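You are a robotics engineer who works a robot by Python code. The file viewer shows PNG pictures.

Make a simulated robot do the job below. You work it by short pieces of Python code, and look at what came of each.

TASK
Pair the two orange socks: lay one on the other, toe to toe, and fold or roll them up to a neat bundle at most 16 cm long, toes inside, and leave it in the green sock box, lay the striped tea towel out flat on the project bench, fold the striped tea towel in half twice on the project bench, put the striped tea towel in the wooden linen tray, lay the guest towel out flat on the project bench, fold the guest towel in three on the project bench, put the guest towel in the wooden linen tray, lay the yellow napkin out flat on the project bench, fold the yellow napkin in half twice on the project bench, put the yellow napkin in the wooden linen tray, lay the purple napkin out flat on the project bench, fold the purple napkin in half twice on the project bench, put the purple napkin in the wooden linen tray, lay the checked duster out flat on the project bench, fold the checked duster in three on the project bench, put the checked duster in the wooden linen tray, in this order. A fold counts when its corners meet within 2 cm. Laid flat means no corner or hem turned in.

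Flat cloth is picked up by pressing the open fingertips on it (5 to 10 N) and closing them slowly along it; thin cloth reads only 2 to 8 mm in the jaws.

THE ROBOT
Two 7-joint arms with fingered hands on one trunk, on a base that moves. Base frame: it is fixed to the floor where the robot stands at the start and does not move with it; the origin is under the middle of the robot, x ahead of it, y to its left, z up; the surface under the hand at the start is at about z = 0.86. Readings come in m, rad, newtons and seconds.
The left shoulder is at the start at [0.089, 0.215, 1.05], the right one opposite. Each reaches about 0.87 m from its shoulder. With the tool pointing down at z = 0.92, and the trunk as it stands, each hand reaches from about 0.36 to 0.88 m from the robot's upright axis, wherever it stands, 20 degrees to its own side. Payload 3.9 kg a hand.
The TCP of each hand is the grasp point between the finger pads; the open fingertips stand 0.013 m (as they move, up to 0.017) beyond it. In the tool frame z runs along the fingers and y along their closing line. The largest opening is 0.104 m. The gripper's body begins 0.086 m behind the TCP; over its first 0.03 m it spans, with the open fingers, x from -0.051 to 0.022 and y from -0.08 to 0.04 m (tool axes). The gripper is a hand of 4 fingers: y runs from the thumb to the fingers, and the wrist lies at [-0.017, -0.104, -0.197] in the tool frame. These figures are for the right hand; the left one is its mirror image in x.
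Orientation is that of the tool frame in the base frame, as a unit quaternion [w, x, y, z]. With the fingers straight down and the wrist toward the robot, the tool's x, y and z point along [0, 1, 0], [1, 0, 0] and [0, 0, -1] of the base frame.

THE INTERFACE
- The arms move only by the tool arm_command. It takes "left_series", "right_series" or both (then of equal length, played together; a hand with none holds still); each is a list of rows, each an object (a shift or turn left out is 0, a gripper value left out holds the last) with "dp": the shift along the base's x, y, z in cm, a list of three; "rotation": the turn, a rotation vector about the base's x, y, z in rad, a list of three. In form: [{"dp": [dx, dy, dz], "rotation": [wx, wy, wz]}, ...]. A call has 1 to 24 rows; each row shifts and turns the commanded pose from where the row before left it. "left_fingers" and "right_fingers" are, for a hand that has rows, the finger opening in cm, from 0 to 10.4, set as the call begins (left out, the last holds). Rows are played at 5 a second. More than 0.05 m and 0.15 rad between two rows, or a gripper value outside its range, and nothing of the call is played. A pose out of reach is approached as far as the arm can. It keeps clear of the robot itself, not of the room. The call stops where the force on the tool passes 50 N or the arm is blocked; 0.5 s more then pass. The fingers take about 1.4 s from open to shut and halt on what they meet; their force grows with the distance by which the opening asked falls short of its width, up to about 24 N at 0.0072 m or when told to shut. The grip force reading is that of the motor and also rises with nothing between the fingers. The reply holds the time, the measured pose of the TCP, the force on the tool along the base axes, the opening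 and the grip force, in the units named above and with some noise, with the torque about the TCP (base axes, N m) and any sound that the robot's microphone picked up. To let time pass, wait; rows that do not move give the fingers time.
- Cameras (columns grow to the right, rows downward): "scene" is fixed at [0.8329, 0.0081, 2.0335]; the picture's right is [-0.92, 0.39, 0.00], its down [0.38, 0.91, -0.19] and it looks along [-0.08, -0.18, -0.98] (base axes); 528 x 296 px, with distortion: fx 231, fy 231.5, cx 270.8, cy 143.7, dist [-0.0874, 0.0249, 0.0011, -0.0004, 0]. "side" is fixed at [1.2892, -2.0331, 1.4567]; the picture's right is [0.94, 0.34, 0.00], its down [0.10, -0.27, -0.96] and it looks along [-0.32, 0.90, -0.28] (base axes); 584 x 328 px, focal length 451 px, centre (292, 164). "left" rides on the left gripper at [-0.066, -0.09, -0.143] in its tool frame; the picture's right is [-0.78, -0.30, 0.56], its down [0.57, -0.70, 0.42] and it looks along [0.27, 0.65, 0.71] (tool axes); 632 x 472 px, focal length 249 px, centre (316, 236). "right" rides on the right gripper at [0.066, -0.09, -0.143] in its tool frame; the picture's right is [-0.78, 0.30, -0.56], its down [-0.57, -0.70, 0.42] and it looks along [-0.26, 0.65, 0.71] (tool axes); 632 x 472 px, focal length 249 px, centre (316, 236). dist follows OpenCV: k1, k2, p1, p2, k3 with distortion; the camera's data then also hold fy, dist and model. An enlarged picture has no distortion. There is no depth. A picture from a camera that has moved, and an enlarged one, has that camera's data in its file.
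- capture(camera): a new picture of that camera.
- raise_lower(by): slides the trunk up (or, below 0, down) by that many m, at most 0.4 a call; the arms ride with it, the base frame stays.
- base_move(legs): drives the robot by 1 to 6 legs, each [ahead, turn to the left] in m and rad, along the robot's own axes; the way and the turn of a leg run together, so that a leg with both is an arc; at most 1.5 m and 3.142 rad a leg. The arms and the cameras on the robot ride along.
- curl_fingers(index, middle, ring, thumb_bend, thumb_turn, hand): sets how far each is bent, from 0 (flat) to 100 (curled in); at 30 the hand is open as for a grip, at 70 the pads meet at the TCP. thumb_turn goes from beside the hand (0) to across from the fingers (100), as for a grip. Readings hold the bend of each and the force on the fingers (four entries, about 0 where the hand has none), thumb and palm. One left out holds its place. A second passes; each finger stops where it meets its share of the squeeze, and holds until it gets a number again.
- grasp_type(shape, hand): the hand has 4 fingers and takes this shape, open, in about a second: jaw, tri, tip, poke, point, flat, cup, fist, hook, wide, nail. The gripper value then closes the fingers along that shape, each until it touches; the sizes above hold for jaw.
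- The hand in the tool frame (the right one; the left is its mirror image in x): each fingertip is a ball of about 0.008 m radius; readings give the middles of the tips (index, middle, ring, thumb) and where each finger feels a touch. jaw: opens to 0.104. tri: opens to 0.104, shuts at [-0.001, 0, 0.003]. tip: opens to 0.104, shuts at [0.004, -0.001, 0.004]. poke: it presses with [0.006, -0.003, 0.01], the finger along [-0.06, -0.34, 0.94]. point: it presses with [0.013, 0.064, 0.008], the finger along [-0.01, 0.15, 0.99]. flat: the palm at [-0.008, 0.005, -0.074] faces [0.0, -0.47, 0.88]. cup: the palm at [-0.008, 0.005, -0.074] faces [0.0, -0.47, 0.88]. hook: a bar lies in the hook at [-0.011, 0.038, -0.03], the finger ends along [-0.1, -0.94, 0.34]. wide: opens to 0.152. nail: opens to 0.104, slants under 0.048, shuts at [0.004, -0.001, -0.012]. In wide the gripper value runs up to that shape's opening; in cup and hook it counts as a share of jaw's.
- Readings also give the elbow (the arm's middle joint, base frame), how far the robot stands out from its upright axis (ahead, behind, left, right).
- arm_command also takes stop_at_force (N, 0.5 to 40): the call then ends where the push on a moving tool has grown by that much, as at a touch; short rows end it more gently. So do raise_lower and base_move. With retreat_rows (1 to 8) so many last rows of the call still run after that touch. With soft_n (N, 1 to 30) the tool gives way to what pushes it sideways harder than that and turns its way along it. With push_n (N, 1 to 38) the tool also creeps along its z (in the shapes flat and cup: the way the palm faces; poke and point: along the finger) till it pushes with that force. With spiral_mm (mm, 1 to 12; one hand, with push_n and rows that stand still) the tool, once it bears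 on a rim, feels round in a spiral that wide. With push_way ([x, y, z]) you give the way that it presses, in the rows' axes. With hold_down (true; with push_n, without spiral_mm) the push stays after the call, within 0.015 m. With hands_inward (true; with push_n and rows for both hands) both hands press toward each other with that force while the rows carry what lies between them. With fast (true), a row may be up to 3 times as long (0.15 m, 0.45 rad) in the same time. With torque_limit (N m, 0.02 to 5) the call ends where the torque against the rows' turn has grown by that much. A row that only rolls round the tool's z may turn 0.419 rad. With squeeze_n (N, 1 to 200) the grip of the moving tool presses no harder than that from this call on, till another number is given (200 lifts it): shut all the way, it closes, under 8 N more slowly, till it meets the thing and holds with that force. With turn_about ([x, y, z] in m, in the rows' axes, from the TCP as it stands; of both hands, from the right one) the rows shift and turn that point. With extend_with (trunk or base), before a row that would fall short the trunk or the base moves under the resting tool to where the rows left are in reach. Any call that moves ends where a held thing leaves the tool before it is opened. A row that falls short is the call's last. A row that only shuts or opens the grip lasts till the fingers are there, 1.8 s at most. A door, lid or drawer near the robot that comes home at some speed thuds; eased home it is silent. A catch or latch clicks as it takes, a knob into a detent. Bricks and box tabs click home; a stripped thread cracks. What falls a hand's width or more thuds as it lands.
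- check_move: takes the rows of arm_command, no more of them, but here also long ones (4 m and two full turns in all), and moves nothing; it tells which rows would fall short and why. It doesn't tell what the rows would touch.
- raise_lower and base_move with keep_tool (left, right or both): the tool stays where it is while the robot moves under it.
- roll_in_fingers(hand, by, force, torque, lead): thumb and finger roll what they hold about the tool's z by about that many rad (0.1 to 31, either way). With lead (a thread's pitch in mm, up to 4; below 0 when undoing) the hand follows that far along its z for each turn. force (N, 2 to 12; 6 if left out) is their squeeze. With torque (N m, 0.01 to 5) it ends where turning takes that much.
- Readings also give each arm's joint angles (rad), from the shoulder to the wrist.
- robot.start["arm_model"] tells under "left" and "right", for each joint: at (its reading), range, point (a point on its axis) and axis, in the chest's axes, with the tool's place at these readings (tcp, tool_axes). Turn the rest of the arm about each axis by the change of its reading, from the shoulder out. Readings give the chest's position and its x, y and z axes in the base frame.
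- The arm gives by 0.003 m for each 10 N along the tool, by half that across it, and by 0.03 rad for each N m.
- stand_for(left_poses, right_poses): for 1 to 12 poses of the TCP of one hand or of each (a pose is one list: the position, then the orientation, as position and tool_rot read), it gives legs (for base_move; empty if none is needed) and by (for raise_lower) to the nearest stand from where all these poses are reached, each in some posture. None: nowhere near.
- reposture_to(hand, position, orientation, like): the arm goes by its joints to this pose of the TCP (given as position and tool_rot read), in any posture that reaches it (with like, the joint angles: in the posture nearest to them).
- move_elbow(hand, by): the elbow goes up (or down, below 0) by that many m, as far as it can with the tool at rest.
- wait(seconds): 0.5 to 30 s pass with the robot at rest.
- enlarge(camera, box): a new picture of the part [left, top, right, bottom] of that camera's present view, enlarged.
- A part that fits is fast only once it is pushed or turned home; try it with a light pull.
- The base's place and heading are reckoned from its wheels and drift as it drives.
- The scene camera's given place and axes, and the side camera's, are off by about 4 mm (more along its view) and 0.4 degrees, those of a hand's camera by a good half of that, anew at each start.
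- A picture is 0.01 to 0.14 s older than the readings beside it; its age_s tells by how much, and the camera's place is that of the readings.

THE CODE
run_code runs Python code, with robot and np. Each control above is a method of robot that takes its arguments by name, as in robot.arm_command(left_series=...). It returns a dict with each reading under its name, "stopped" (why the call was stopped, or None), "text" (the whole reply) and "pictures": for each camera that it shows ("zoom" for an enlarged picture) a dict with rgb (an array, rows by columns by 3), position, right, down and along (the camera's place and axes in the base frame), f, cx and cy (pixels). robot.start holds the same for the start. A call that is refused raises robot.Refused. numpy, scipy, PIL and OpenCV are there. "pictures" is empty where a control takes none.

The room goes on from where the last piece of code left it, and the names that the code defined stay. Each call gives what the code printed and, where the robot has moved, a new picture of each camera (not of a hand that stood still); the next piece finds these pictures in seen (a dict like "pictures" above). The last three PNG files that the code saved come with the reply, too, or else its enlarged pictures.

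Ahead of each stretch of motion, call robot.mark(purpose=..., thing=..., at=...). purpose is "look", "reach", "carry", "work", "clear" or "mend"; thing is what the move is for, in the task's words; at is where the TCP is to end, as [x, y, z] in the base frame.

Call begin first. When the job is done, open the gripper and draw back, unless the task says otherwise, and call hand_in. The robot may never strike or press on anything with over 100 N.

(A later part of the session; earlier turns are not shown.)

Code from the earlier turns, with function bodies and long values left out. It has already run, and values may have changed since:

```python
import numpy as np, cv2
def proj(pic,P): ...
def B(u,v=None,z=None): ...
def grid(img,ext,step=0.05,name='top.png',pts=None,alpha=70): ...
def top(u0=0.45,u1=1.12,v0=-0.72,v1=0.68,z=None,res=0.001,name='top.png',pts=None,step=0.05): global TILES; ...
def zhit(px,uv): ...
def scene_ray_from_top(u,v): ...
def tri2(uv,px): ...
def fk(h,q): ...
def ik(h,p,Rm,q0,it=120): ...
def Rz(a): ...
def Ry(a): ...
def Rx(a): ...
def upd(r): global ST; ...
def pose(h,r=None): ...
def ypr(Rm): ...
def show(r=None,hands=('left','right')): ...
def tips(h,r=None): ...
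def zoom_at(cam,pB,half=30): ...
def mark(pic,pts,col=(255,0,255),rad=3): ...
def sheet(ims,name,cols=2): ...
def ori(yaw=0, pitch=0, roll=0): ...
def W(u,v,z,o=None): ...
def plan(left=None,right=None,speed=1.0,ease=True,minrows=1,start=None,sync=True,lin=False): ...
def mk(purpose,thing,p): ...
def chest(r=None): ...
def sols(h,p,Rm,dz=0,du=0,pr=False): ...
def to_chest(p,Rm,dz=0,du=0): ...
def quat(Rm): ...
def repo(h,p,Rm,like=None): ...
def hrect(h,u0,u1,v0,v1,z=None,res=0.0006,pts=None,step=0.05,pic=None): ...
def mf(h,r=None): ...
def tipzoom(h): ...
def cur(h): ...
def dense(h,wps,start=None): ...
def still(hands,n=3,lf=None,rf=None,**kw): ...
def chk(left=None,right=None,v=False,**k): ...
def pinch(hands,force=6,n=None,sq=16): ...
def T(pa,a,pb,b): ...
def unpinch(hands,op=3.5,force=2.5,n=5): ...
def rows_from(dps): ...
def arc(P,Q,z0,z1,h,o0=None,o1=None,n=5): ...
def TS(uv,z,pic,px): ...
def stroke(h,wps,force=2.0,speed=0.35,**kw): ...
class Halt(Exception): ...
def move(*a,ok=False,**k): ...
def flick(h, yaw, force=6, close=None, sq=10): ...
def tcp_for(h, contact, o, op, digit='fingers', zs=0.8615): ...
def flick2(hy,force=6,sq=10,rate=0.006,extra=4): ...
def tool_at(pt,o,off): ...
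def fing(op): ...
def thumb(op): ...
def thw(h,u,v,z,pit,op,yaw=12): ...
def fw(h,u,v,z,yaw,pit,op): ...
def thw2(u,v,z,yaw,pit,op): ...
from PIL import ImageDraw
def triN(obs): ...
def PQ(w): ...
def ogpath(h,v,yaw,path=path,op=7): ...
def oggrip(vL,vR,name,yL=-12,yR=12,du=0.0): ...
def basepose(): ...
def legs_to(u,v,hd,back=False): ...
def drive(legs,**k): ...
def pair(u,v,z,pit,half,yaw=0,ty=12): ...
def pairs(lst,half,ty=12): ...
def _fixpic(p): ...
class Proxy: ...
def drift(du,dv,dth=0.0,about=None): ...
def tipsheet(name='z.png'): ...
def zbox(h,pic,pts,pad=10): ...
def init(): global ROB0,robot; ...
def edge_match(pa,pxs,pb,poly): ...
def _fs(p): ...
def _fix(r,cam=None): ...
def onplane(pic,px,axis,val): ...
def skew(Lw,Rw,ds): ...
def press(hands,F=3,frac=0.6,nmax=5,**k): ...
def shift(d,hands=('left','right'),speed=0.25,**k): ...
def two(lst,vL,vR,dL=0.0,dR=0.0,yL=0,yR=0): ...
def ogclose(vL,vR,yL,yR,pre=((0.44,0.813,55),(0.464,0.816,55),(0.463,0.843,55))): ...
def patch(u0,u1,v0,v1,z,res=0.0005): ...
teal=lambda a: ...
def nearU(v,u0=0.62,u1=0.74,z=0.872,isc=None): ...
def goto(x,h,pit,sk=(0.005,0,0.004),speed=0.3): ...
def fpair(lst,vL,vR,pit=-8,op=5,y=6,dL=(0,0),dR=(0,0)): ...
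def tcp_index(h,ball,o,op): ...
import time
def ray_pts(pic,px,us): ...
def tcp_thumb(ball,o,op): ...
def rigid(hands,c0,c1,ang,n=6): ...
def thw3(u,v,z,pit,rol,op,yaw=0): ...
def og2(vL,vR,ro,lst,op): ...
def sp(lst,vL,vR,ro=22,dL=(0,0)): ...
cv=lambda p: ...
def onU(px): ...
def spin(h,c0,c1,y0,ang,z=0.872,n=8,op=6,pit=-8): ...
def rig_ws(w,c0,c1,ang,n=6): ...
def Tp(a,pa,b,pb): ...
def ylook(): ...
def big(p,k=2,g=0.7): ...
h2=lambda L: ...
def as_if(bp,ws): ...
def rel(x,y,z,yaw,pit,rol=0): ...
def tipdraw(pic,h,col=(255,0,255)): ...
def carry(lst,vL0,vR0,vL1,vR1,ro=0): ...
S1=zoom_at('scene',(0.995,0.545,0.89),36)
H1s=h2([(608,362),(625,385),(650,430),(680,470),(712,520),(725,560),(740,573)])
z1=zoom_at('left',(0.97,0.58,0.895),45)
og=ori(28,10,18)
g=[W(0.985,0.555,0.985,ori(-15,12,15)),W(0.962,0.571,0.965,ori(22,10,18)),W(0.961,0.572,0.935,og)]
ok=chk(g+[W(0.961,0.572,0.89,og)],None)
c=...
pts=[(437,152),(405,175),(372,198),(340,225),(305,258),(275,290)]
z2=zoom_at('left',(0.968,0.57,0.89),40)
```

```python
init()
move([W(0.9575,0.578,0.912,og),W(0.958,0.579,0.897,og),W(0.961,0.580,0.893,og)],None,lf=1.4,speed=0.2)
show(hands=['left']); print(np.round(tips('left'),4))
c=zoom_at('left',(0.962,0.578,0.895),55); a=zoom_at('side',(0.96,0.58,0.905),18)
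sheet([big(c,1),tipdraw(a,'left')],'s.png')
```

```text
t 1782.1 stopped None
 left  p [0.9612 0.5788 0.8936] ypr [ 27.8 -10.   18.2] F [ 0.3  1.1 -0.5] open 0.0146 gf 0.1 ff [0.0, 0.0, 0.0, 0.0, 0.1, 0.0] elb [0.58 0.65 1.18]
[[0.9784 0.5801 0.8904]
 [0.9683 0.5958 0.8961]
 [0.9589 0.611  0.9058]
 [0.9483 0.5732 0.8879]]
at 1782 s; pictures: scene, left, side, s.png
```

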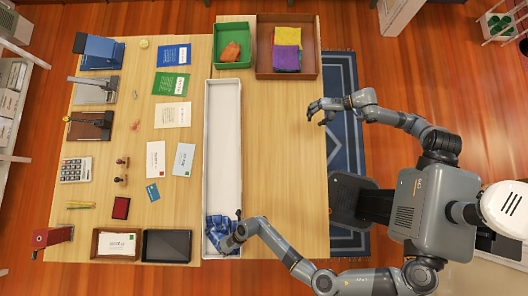

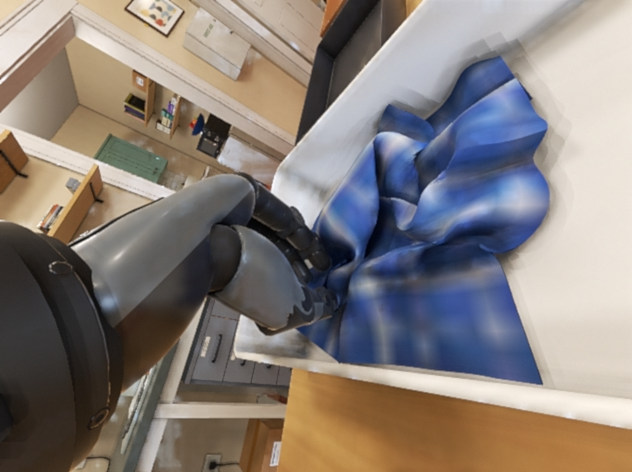

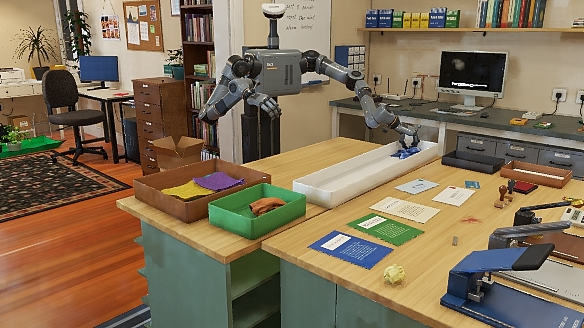

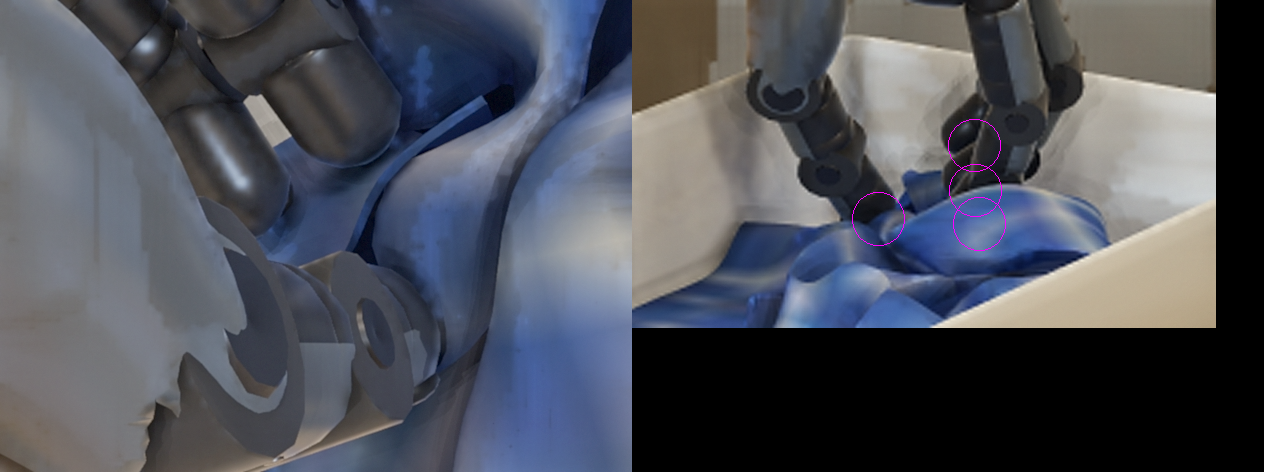

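```python
init()
move([W(0.962,0.5785,0.887,og)],None,speed=0.15)
c0=zoom_at('left',(0.962,0.578,0.888),55)
still(['left'],6,lf=0,squeeze_n=18)
show(hands=['left'])
c1=zoom_at('left',(0.962,0.578,0.888),55)
mk('carry','checked duster',(0.975,0.565,0.95))
move([W(0.966,0.574,0.915,og),W(0.975,0.565,0.955,og)],None,speed=0.2)
show(hands=['left'])
c=zoom_at('left',pose('left')[0],80); a=zoom_at('side',(0.97,0.56,0.93),24)
sheet([big(x,1) for x in (c0,c1,c,a)],'s.png')
```

```text
t 1785.0 stopped None
 left  p [0.9632 0.5758 0.8865] ypr [ 27.9 -10.   18.2] F [0.2 0.4 1.8] open 0.0001 gf 17.7 ff [0.1, 0.0, 0.1, 0.1, 0.1, 0.0] elb [0.58 0.64 1.17]
t 1786.9 stopped None
 left  p [0.9747 0.5653 0.9551] ypr [ 27.9 -10.   18.2] F [-0.6 -1.   0.3] open 0.0001 gf 18.0 ff [0.1, 0.0, 0.1, 0.0, 0.0, 0.0] elb [0.59 0.65 1.21]
at 1788 s; pictures: scene, left, side, s.png
```

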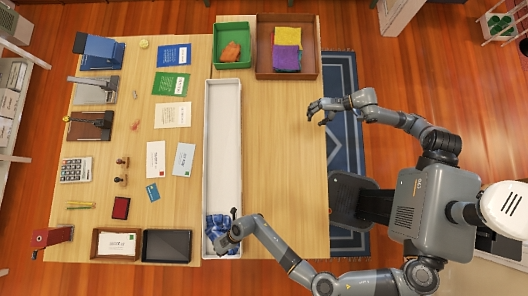

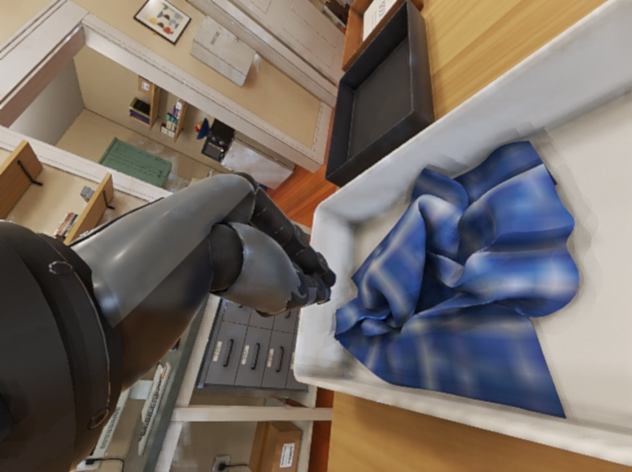

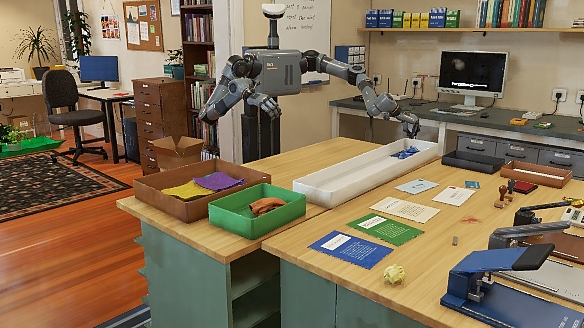

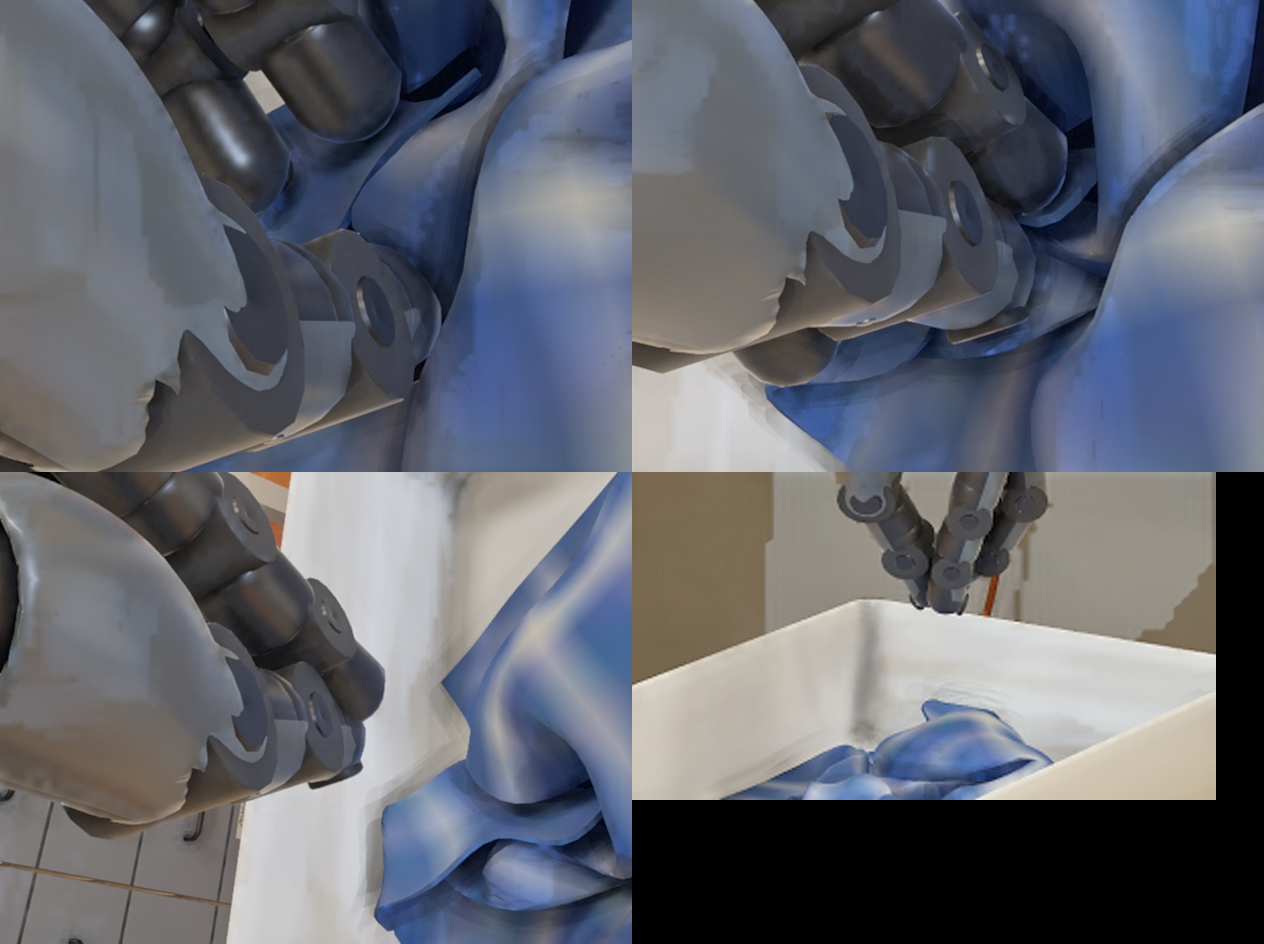

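```python
init()
og=ori(-5,18,0)
g=[W(0.995,0.558,0.95,ori(8,16,6)),W(1.005,0.553,0.925,og),W(1.006,0.553,0.900,og)]
ok=chk(g,None); print(ok)
if ok:
    mk('mend','checked duster',(1.006,0.553,0.90))
    move(g[:1],None,lf=5.6,speed=0.35,minrows=4)
    move(g[1:],None,speed=0.25)
    show(hands=['left']); print(np.round(tips('left'),4))
    c=zoom_at('left',(1.005,0.553,0.90),90); a=zoom_at('side',(1.0,0.55,0.91),20)
    sheet([big(c,1),tipdraw(a,'left')],'s.png')
```

```text
True
t 1795.5 stopped None
 left  p [1.0065 0.5545 0.9005] ypr [ -4.8 -17.9  -0.4] F [-0.3  0.3  0.2] open 0.0543 gf 0.1 ff [0.0, 0.0, 0.0, 0.0, 0.0, 0.1] elb [0.55 0.73 1.17]
[[1.0396 0.542  0.9072]
 [1.0435 0.5634 0.9078]
 [1.0437 0.5836 0.9105]
 [0.9722 0.5578 0.8861]]
at 1796 s; pictures: scene, left, side, s.png
```

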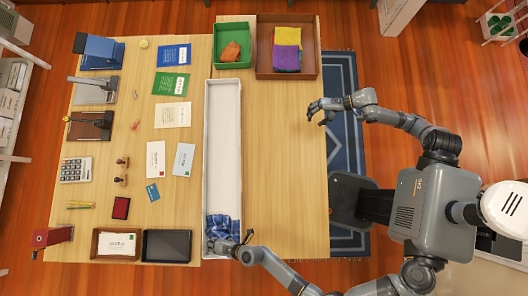

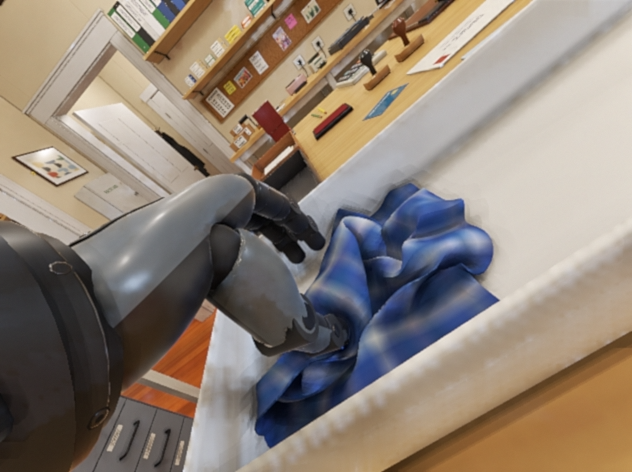

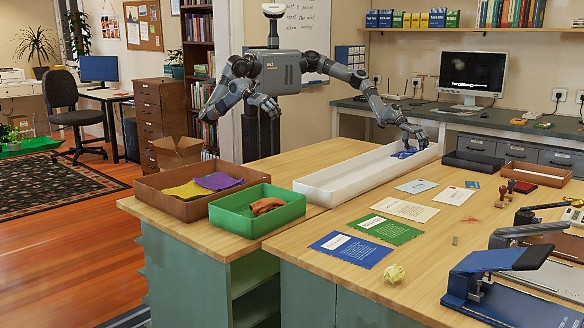

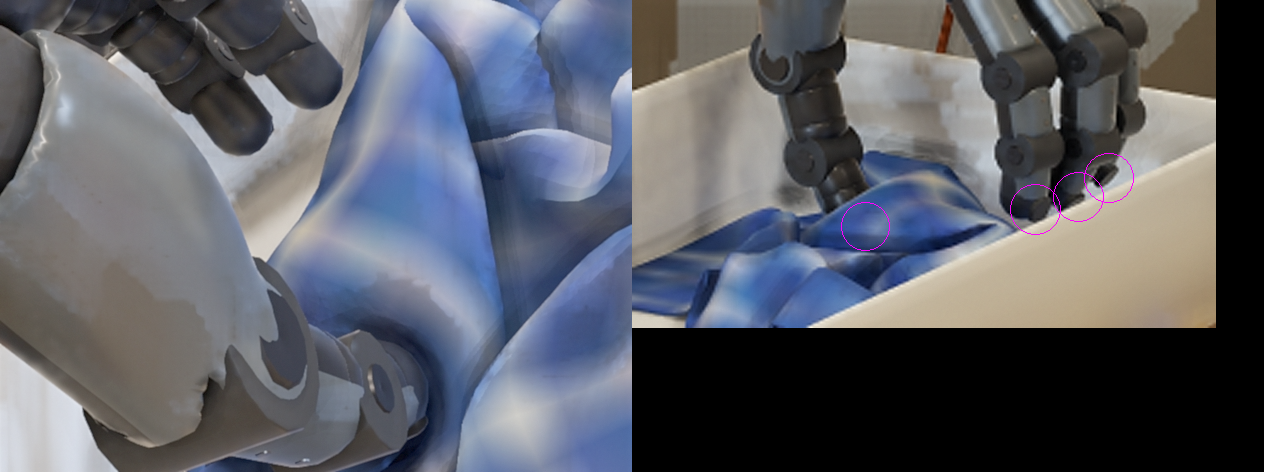

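```python
init()
og=ori(-5,7,0)
move([W(1.002,0.554,0.886,og)],None,speed=0.2)
print(np.round(tips('left'),4),mf('left'))
c0=zoom_at('left',(1.0,0.553,0.89),90)
still(['left'],7,lf=0,squeeze_n=18)
show(hands=['left'])
c1=zoom_at('left',(1.0,0.553,0.89),70)
mk('carry','checked duster',(0.995,0.545,0.97))
move([W(1.0,0.552,0.92,og),W(0.995,0.545,0.97,og)],None,speed=0.22)
show(hands=['left'])
c=zoom_at('left',pose('left')[0],110); a=zoom_at('side',(0.99,0.55,0.93),28)
sheet([big(x,1) for x in (c0,c1,c,a)],'s.png')
```

```text
[[1.0349 0.5416 0.8871]
 [1.039  0.5629 0.8874]
 [1.0398 0.5831 0.8903]
 [0.9648 0.5578 0.8795]] [ 0.7 -0.7  1.1]
t 1799.3 stopped None
 left  p [1.0012 0.5542 0.887 ] ypr [-5.  -7.1 -0.3] F [-0.1 -0.5  0.1] open 0.0013 gf 0.1 ff [0.0, 0.1, 0.1, 0.0, 0.0, 0.0] elb [0.57 0.7  1.2 ]
t 1801.9 stopped None
 left  p [0.9946 0.5456 0.9708] ypr [-5.  -7.1 -0.3] F [-0.1 -0.8 -0.3] open 0.0002 gf 18.0 ff [0.0, 0.0, 0.1, 0.0, 0.1, 0.0] elb [0.57 0.73 1.25]
at 1802 s; pictures: scene, left, side, s.png
```

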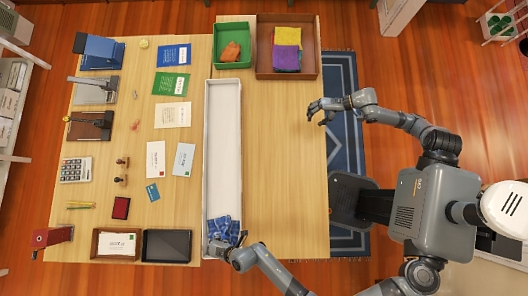

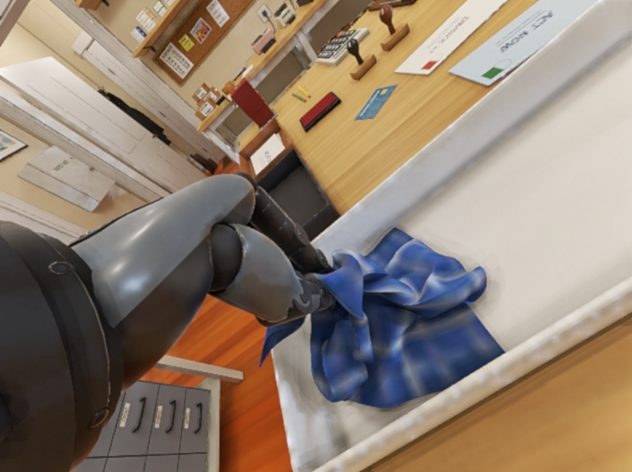

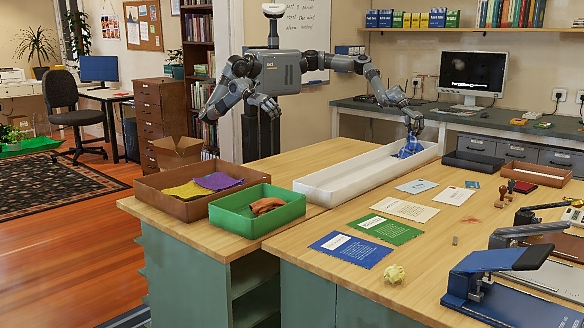

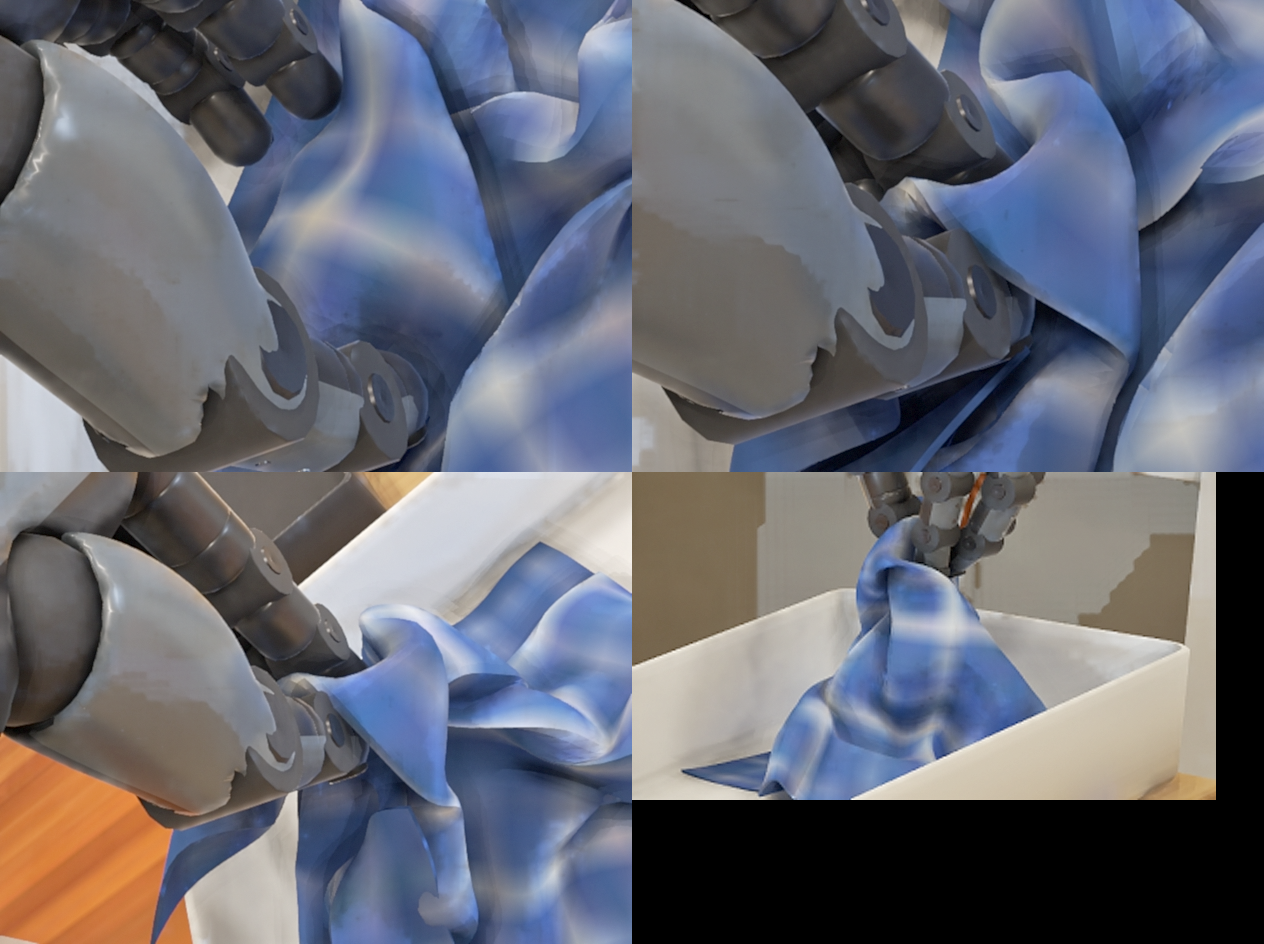

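```python
init()
ws=[W(0.99,0.535,1.05,ori(-10,10,0)),W(0.985,0.525,1.13,ori(-14,13,0))]
print(chk(ws,None))
move(ws,None,speed=0.3)
show(hands=['left'])
a=zoom_at('side',(1.0,0.53,1.0),50); b=zoom_at('scene',(1.0,0.50,0.9),40)
sheet([big(x,1) for x in (a,b)],'s.png')
```

```text
True
t 1805.3 stopped None
 left  p [0.9873 0.5249 1.1318] ypr [-13.9 -12.9  -0.1] F [0.3 0.3 0.1] open 0.0002 gf 18.0 ff [0.0, 0.0, 0.1, 0.1, 0.0, 0.0] elb [0.55 0.76 1.32]
at 1806 s; pictures: scene, left, side, s.png
```

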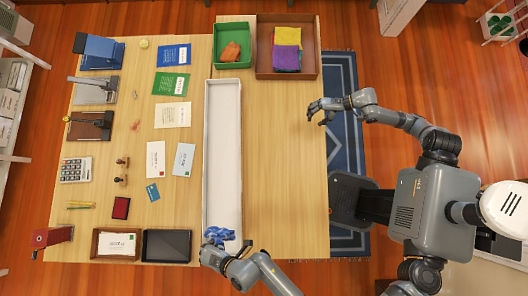

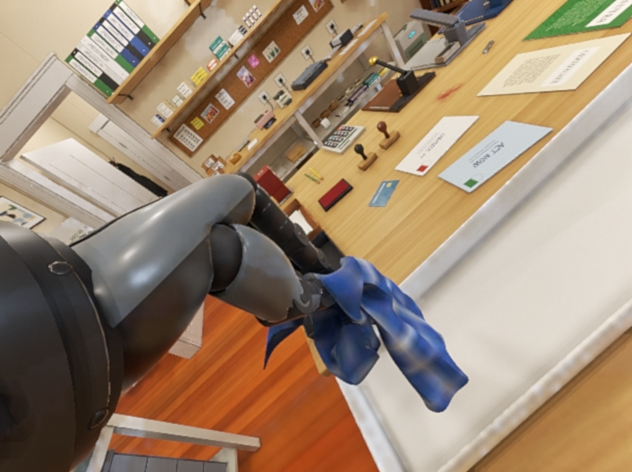

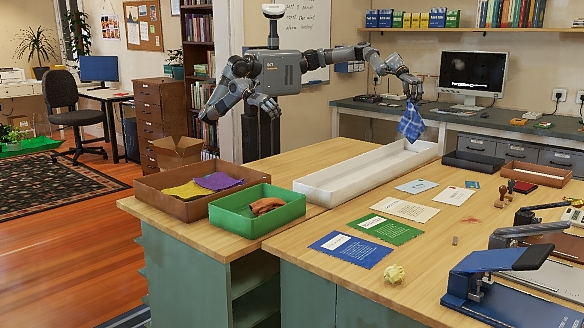

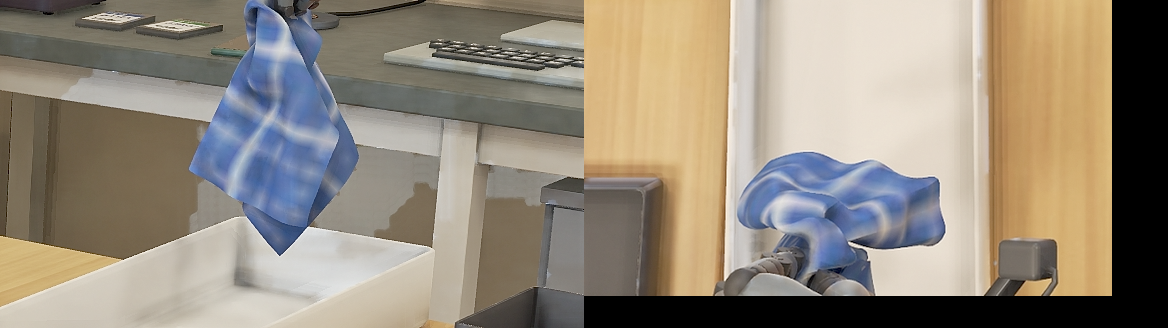

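```python
init()
Lw=[W(0.97,0.50,1.19,ori(-10,14,0)),rel(0.70,0.20,1.25,38,16,-6),rel(0.66,0.15,1.28,70,15,-12),rel(0.66,0.14,1.29,92,14,-16)]
Rw=[rel(0.50,-0.22,1.09,-18,16,42),rel(0.50,-0.16,1.12,-40,10,60),rel(0.51,-0.08,1.15,-58,2,76),rel(0.53,0.0,1.17,-63,0,80)]
ok=chk(Lw,Rw); print(ok)
if ok:
    mk('carry','checked duster',(0.757,0.56,1.29))
    move(Lw,Rw,speed=0.5)
    drive([[-0.07,float(np.radians(16.1))]])
    time.sleep(3)
    show()
    p=pose('left')[0]
    a=zoom_at('side',p-[0,0,0.1],50); b=zoom_at('scene',p-[0,0,0.08],45); c=zoom_at('right',p-[0,0,0.08],130); d=zoom_at('left',p-[0,0,0.08],130)
    sheet([big(x,1,0.8) for x in (a,b,c,d)],'s.png')
```

```text
13 rows: right hand would fall short: row 6 (row 6: joint 4 at its end (1 is at the shoulder); short by 0.015 m and 0.087 rad; another posture of the arm reaches the last pose; with extend_with the robot looks for a place from which the rows are in reach)
False
at 1806 s; pictures: scene, side
```

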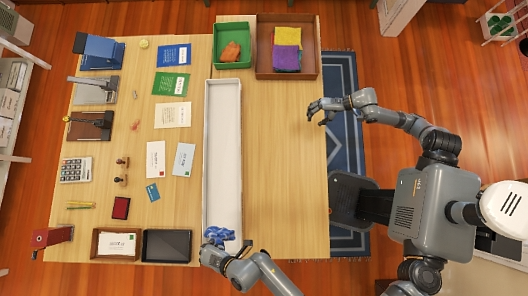

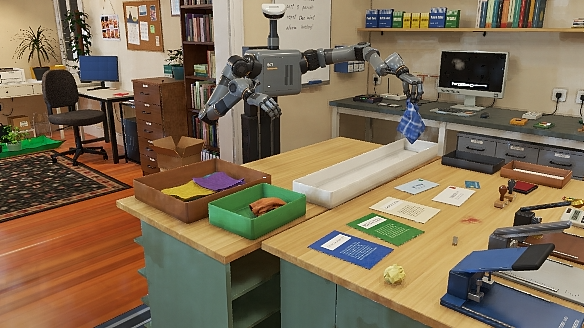

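```python
init()
Rw=[rel(0.53,-0.21,1.085,-20,15,42),rel(0.55,-0.14,1.10,-42,8,60),rel(0.54,-0.06,1.14,-58,2,76),rel(0.53,0.0,1.17,-63,0,80)]
ok=chk(Lw,Rw); print(ok)
if ok:
    mk('carry','checked duster',(0.757,0.56,1.29))
    move(Lw,Rw,speed=0.5)
    drive([[-0.07,float(np.radians(16.1))]])
    time.sleep(3)
    show()
    p=pose('left')[0]
    a=zoom_at('side',p-[0,0,0.1],50); b=zoom_at('scene',p-[0,0,0.08],45); c=zoom_at('right',p-[0,0,0.08],130); d=zoom_at('left',p-[0,0,0.08],130)
    sheet([big(x,1,0.8) for x in (a,b,c,d)],'s.png')
```

```text
True
base [ 0.093  0.428 -0.111] None
t 1814.2 stopped None
 left  p [0.7513 0.5631 1.2858] ypr [ 92.  -14.  -16.3] F [ 0.8  0.8 -0.7] open 0.0002 gf 18.1 ff [0.1, 0.0, 0.0, 0.1, 0.1, 0.0] elb [0.43 0.65 1.45]
 right p [0.6219 0.4251 1.1668] ypr [-62.8  -0.1  80.3] F [ 0.1  0.9 -0.2] open 0.0352 gf 0.0 ff [0.1, 0.0, 0.1, 0.1, 0.0, 0.0] elb [0.25 0.19 0.98]
at 1817 s; pictures: scene, right, left, side, s.png
```

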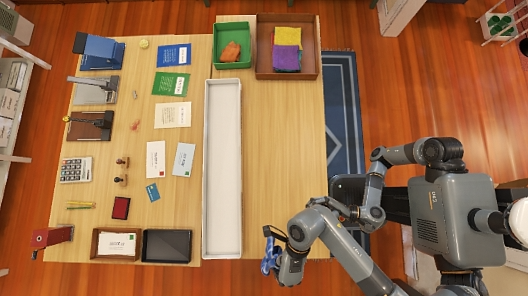

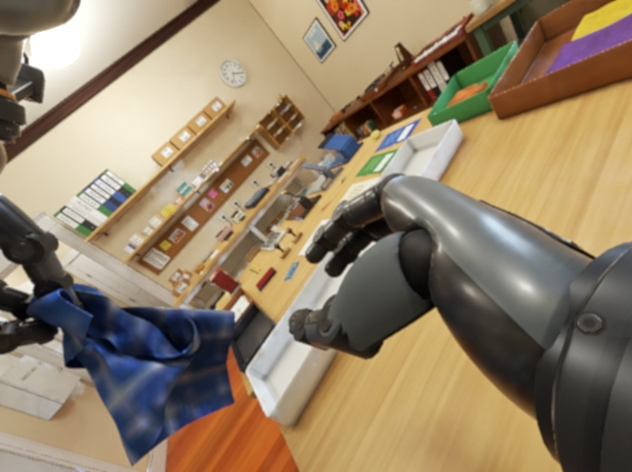

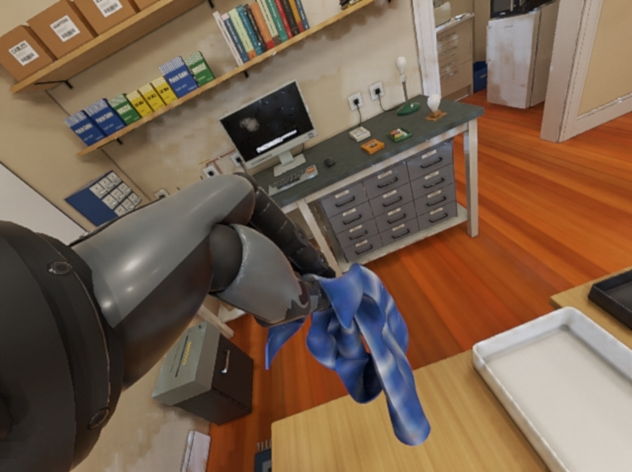

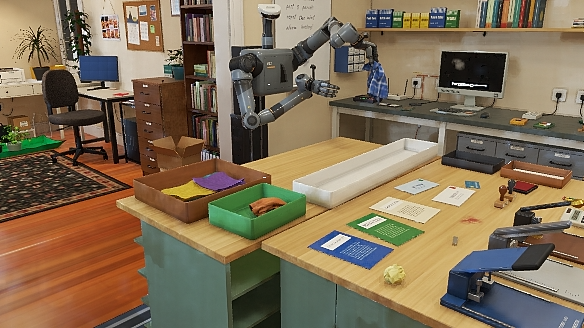

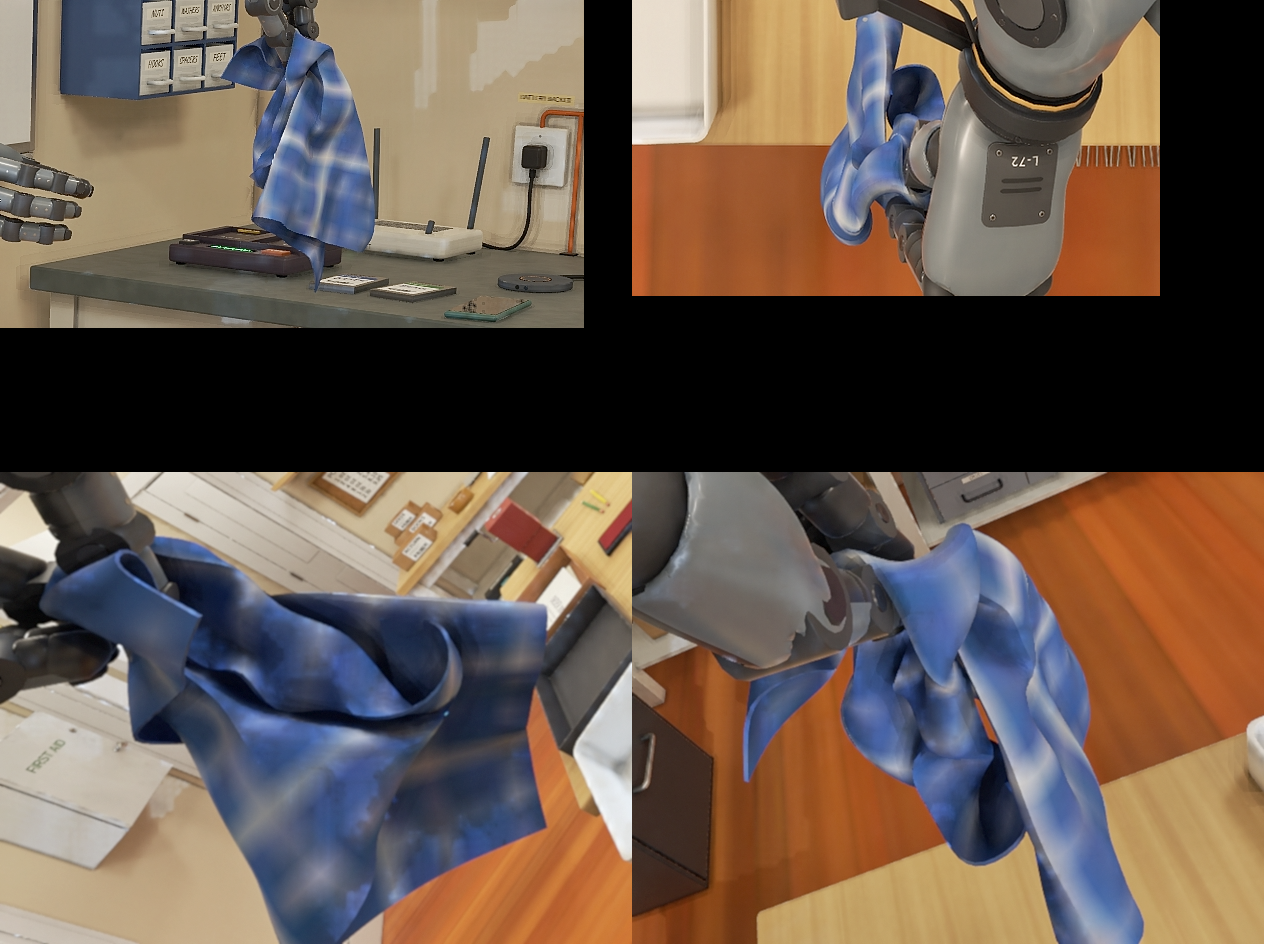

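```python
init()
pr=robot.capture(camera='right')['pictures']['right']
print('FL',T(a,(221,78),d,(114,309)),T(a,(221,78),c,(200,143)),T(d,(114,309),c,(200,143)))
print('low',T(a,(318,291),c,(545,356)),T(a,(318,291),c,(545,132)))
print('side(252,218)',T(a,(252,218),c,(545,132)),T(a,(252,218),c,(545,356)),T(a,(252,218),pr,(131,464)))
print('tip',T(a,(252,175),pr,(131,464)),T(a,(362,251),pr,(131,464)),T(a,(362,251),c,(545,356)),T(a,(318,291),pr,(131,464)))
a2=zoom_at('side',(0.73,0.56,1.2),38); big(a2,2,0.8).save('s.png')
```

```text
FL (array([0.695, 0.532, 1.261]), np.float64(0.0053)) (array([0.693, 0.531, 1.26 ]), np.float64(0.0025)) (array([0.697, 0.533, 1.26 ]), np.float64(0.0024))
low (array([0.771, 0.575, 1.081]), np.float64(0.0032)) (array([0.83 , 0.492, 1.115]), np.float64(0.0328))
side(252,218) (array([0.759, 0.487, 1.154]), np.float64(0.0021)) (array([0.709, 0.551, 1.13 ]), np.float64(0.0272)) (array([0.69 , 0.602, 1.152]), np.float64(0.0349))
tip (array([0.683, 0.599, 1.173]), np.float64(0.0003)) (array([0.768, 0.658, 1.123]), np.float64(0.0316)) (array([0.79 , 0.588, 1.096]), np.float64(0.051)) (array([0.746, 0.638, 1.109]), np.float64(0.0767))
at 1817 s; pictures: s.png
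```

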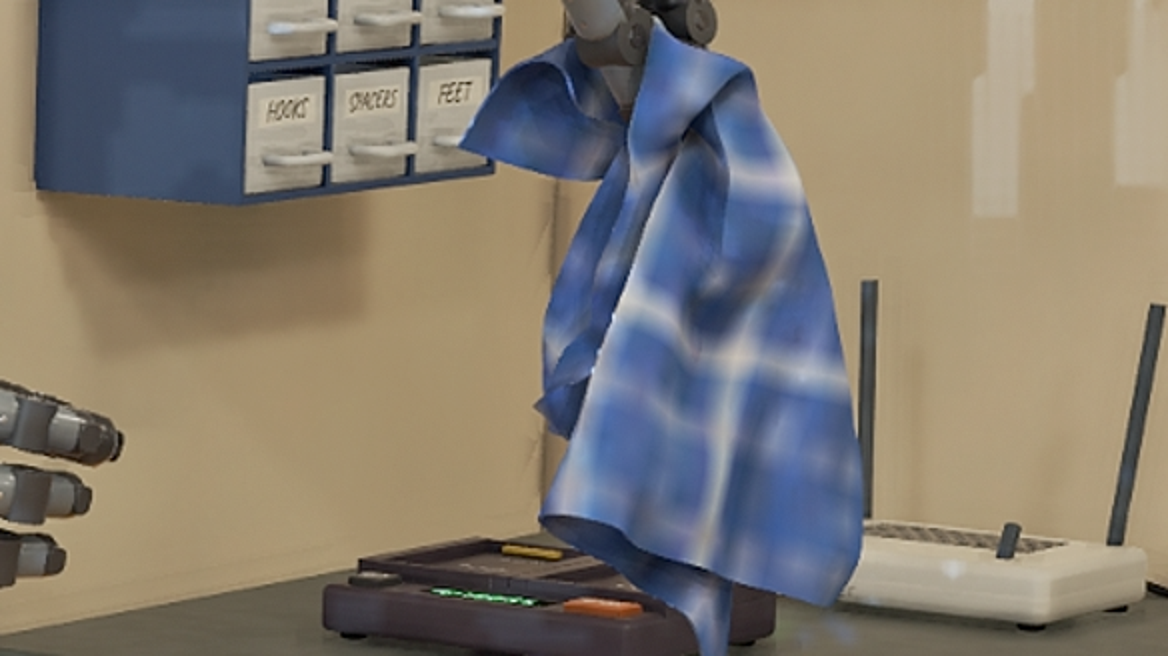

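```python
init()
P0=np.array([0.70,0.538,1.265])
cs=zoom_at('side',P0,12); cr=zoom_at('right',P0,45); cl=zoom_at('left',P0+[0.005,0.01,0],50)
sheet([big(x,1,0.7) for x in (cr,cl,cs)],'s.png'); print(np.round(tips('left'),3))
```

```text
[[0.758 0.567 1.285]
 [0.742 0.57  1.281]
 [0.723 0.564 1.278]
 [0.749 0.553 1.28 ]]
at 1817 s; pictures: s.png
```

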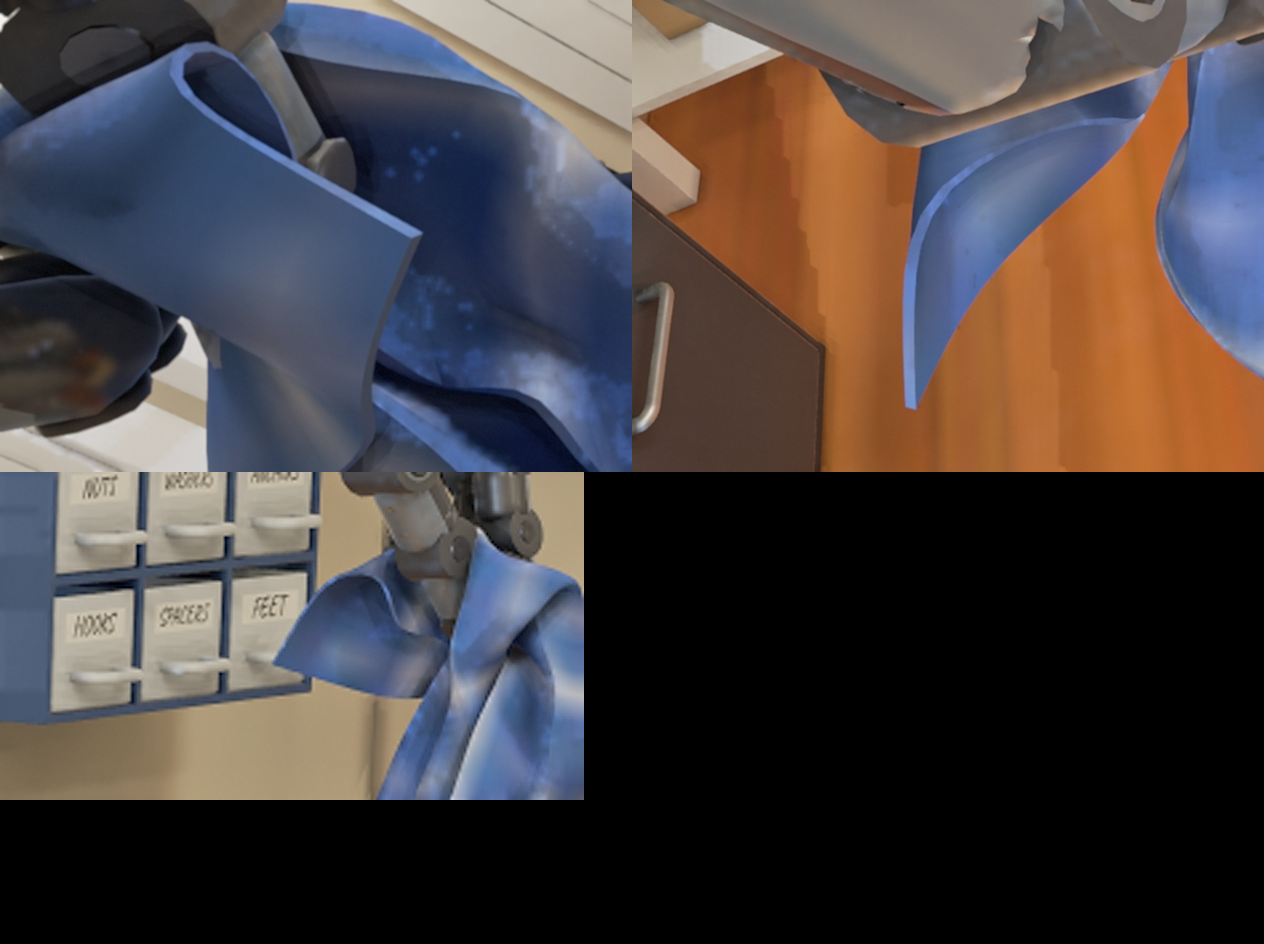

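```python
init()
print(T(cr,(418,234),cs,(273,191)),T(cr,(418,234),cl,(279,407)))
A_=edge_match(cr,[(418,234),(350,197),(280,158),(215,118),(185,85),(180,55)],cs,[(273,191),(290,165),(305,135),(325,113),(350,103),(372,104),(385,118)])
A2=edge_match(cr,[(418,234),(350,197),(280,158),(215,118),(185,85),(180,55)],cl,[(279,407),(277,340),(278,270),(290,225),(320,180),(370,148),(440,125),(510,118)])
B_=edge_match(cr,[(418,234),(398,280),(378,335),(368,390),(370,440)],cs,[(273,191),(300,203),(335,214),(380,223),(420,226)])
B2=edge_match(cr,[(418,234),(398,280),(378,335),(368,390),(370,440)],cl,[(279,407),(300,370),(330,320),(370,265),(420,220),(480,170),(510,120)])
print(A_,A2,B_,B2,sep='\n')
```

```text
(array([0.692, 0.531, 1.26 ]), np.float64(0.0033)) (array([0.697, 0.533, 1.259]), np.float64(0.0024))
[[0.692 0.531 1.26 ]
 [0.695 0.531 1.265]
 [0.698 0.532 1.272]
 [0.702 0.533 1.279]
 [0.706 0.533 1.284]
 [0.709 0.532 1.286]]
[[0.697 0.533 1.259]
 [0.7   0.533 1.266]
 [0.703 0.534 1.273]
 [0.708 0.535 1.28 ]
 [0.711 0.535 1.284]
 [0.712 0.533 1.287]]
[[0.7   0.533 1.259]
 [0.702 0.539 1.257]
 [0.705 0.545 1.255]
 [0.723 0.558 1.252]
 [0.72  0.561 1.25 ]]
[[0.697 0.533 1.259]
 [0.695 0.536 1.257]
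 [0.698 0.542 1.255]
 [0.7   0.548 1.252]
 [0.701 0.552 1.249]]
at 1817 s; pictures: none, as the robot has not moved
```

```python
init()
oR=ori(-34,-6,82); P=np.array([0.7035,0.547,1.262]); zt=oR[:,2]
Rw=[W(0.635,0.455,1.225,ori(-48,-3,81)),W(*(P-0.05*zt),oR),W(*P,oR)]
print(np.round(zt,2),np.round(P+oR@np.array([0.066,-0.09,-0.143]),3),chk(None,Rw))
```

```text
[ 0.54  0.83 -0.14] [0.563 0.482 1.356] True
at 1817 s; pictures: scene, side
```

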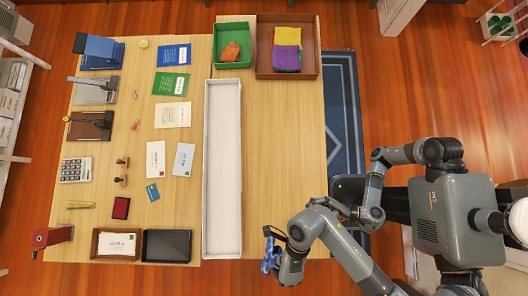

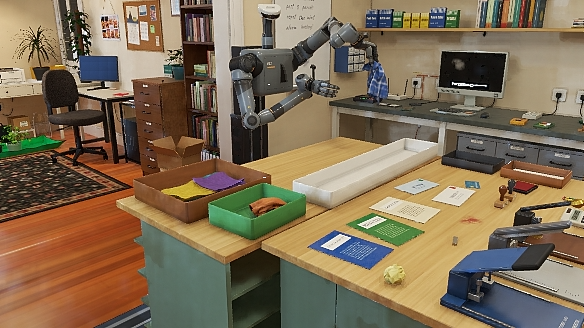

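```python
init()
mk('reach','checked duster',P)
move(None,Rw[:2],rf=2.2,speed=0.35)
cr0=zoom_at('right',(0.70,0.538,1.263),70); cl0=zoom_at('left',(0.695,0.53,1.263),70)
tip=T(cr0,tuple(proj(cr0,B(0.696,0.532,1.2595))[0]),cl0,tuple(proj(cl0,B(0.696,0.532,1.2595))[0]))
im0=big(cr0,1,0.7); im1=big(cl0,1,0.7)
for im,pc in ((im0,cr0),(im1,cl0)):
    d=ImageDraw.Draw(im); x,y=proj(pc,B(0.696,0.532,1.2595))[0]; d.ellipse([x-4,y-4,x+4,y+4],outline=(255,0,0))
show(); sheet([im0,im1],'s.png')
```

```text
t 1820.1 stopped None
 left  p [0.7515 0.5633 1.2839] ypr [ 92.  -13.9 -16.2] F [-0.3 -0.3 -0.4] open 0.0002 gf 17.8 ff [0.1, 0.0, 0.1, 0.1, 0.0, 0.0] elb [0.42 0.65 1.45]
 right p [0.6798 0.5035 1.2714] ypr [-34.    6.   81.8] F [ 0.4 -0.  -1.1] open 0.0207 gf 0.1 ff [0.0, 0.0, 0.1, 0.0, 0.1, 0.1] elb [0.37 0.18 1.05]
at 1820 s; pictures: scene, right, side, s.png
```

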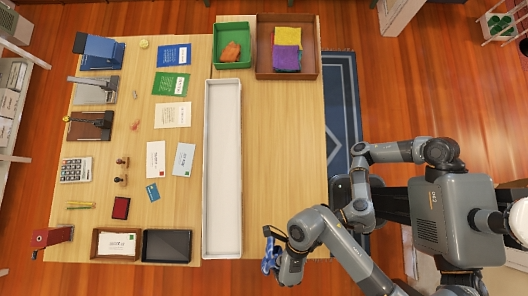

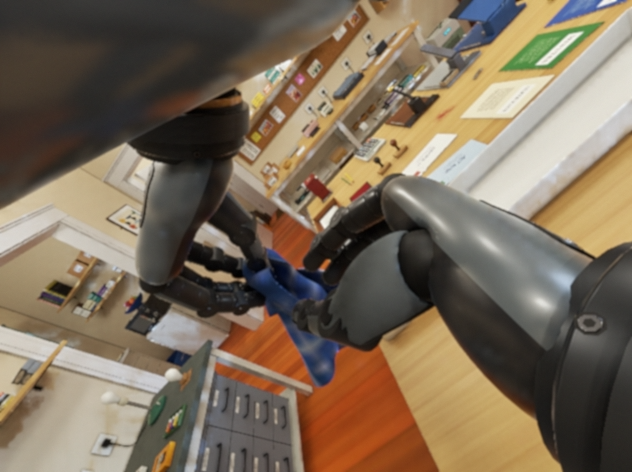

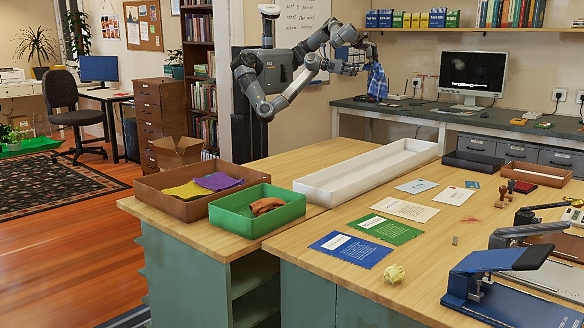

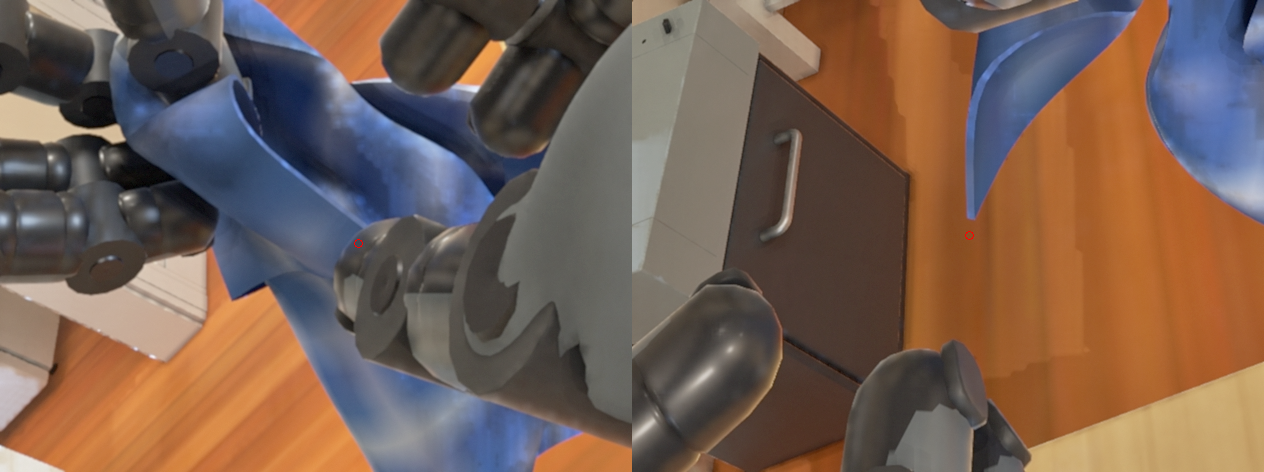

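```python
init()
P=np.array([0.7025,0.547,1.259])
move(None,[W(*(P-0.025*zt),oR),W(*P,oR)],speed=0.2)
show(); print(np.round(tips('right'),3))
cr=zoom_at('right',(0.70,0.543,1.26),60); cl=zoom_at('left',(0.70,0.543,1.26),60); cs=zoom_at('side',(0.70,0.543,1.26),14)
sheet([big(x,1,0.7) for x in (cr,cl,cs)],'s.png')
```

```text
t 1821.8 stopped None
 left  p [0.7518 0.5635 1.2837] ypr [ 92.  -13.9 -16.2] F [ 0.9 -0.2  0.5] open 0.0002 gf 18.0 ff [0.0, 0.0, 0.1, 0.1, 0.1, 0.0] elb [0.42 0.65 1.45]
 right p [0.7023 0.5478 1.2594] ypr [-33.9   6.2  82.2] F [0.3 0.2 0.4] open 0.0207 gf 0.2 ff [0.1, 0.1, 0.1, 0.0, 0.0, 0.0] elb [0.38 0.2  1.06]
[[0.721 0.541 1.265]
 [0.718 0.539 1.246]
 [0.713 0.536 1.227]
 [0.688 0.562 1.261]]
at 1822 s; pictures: scene, right, side, s.png
```

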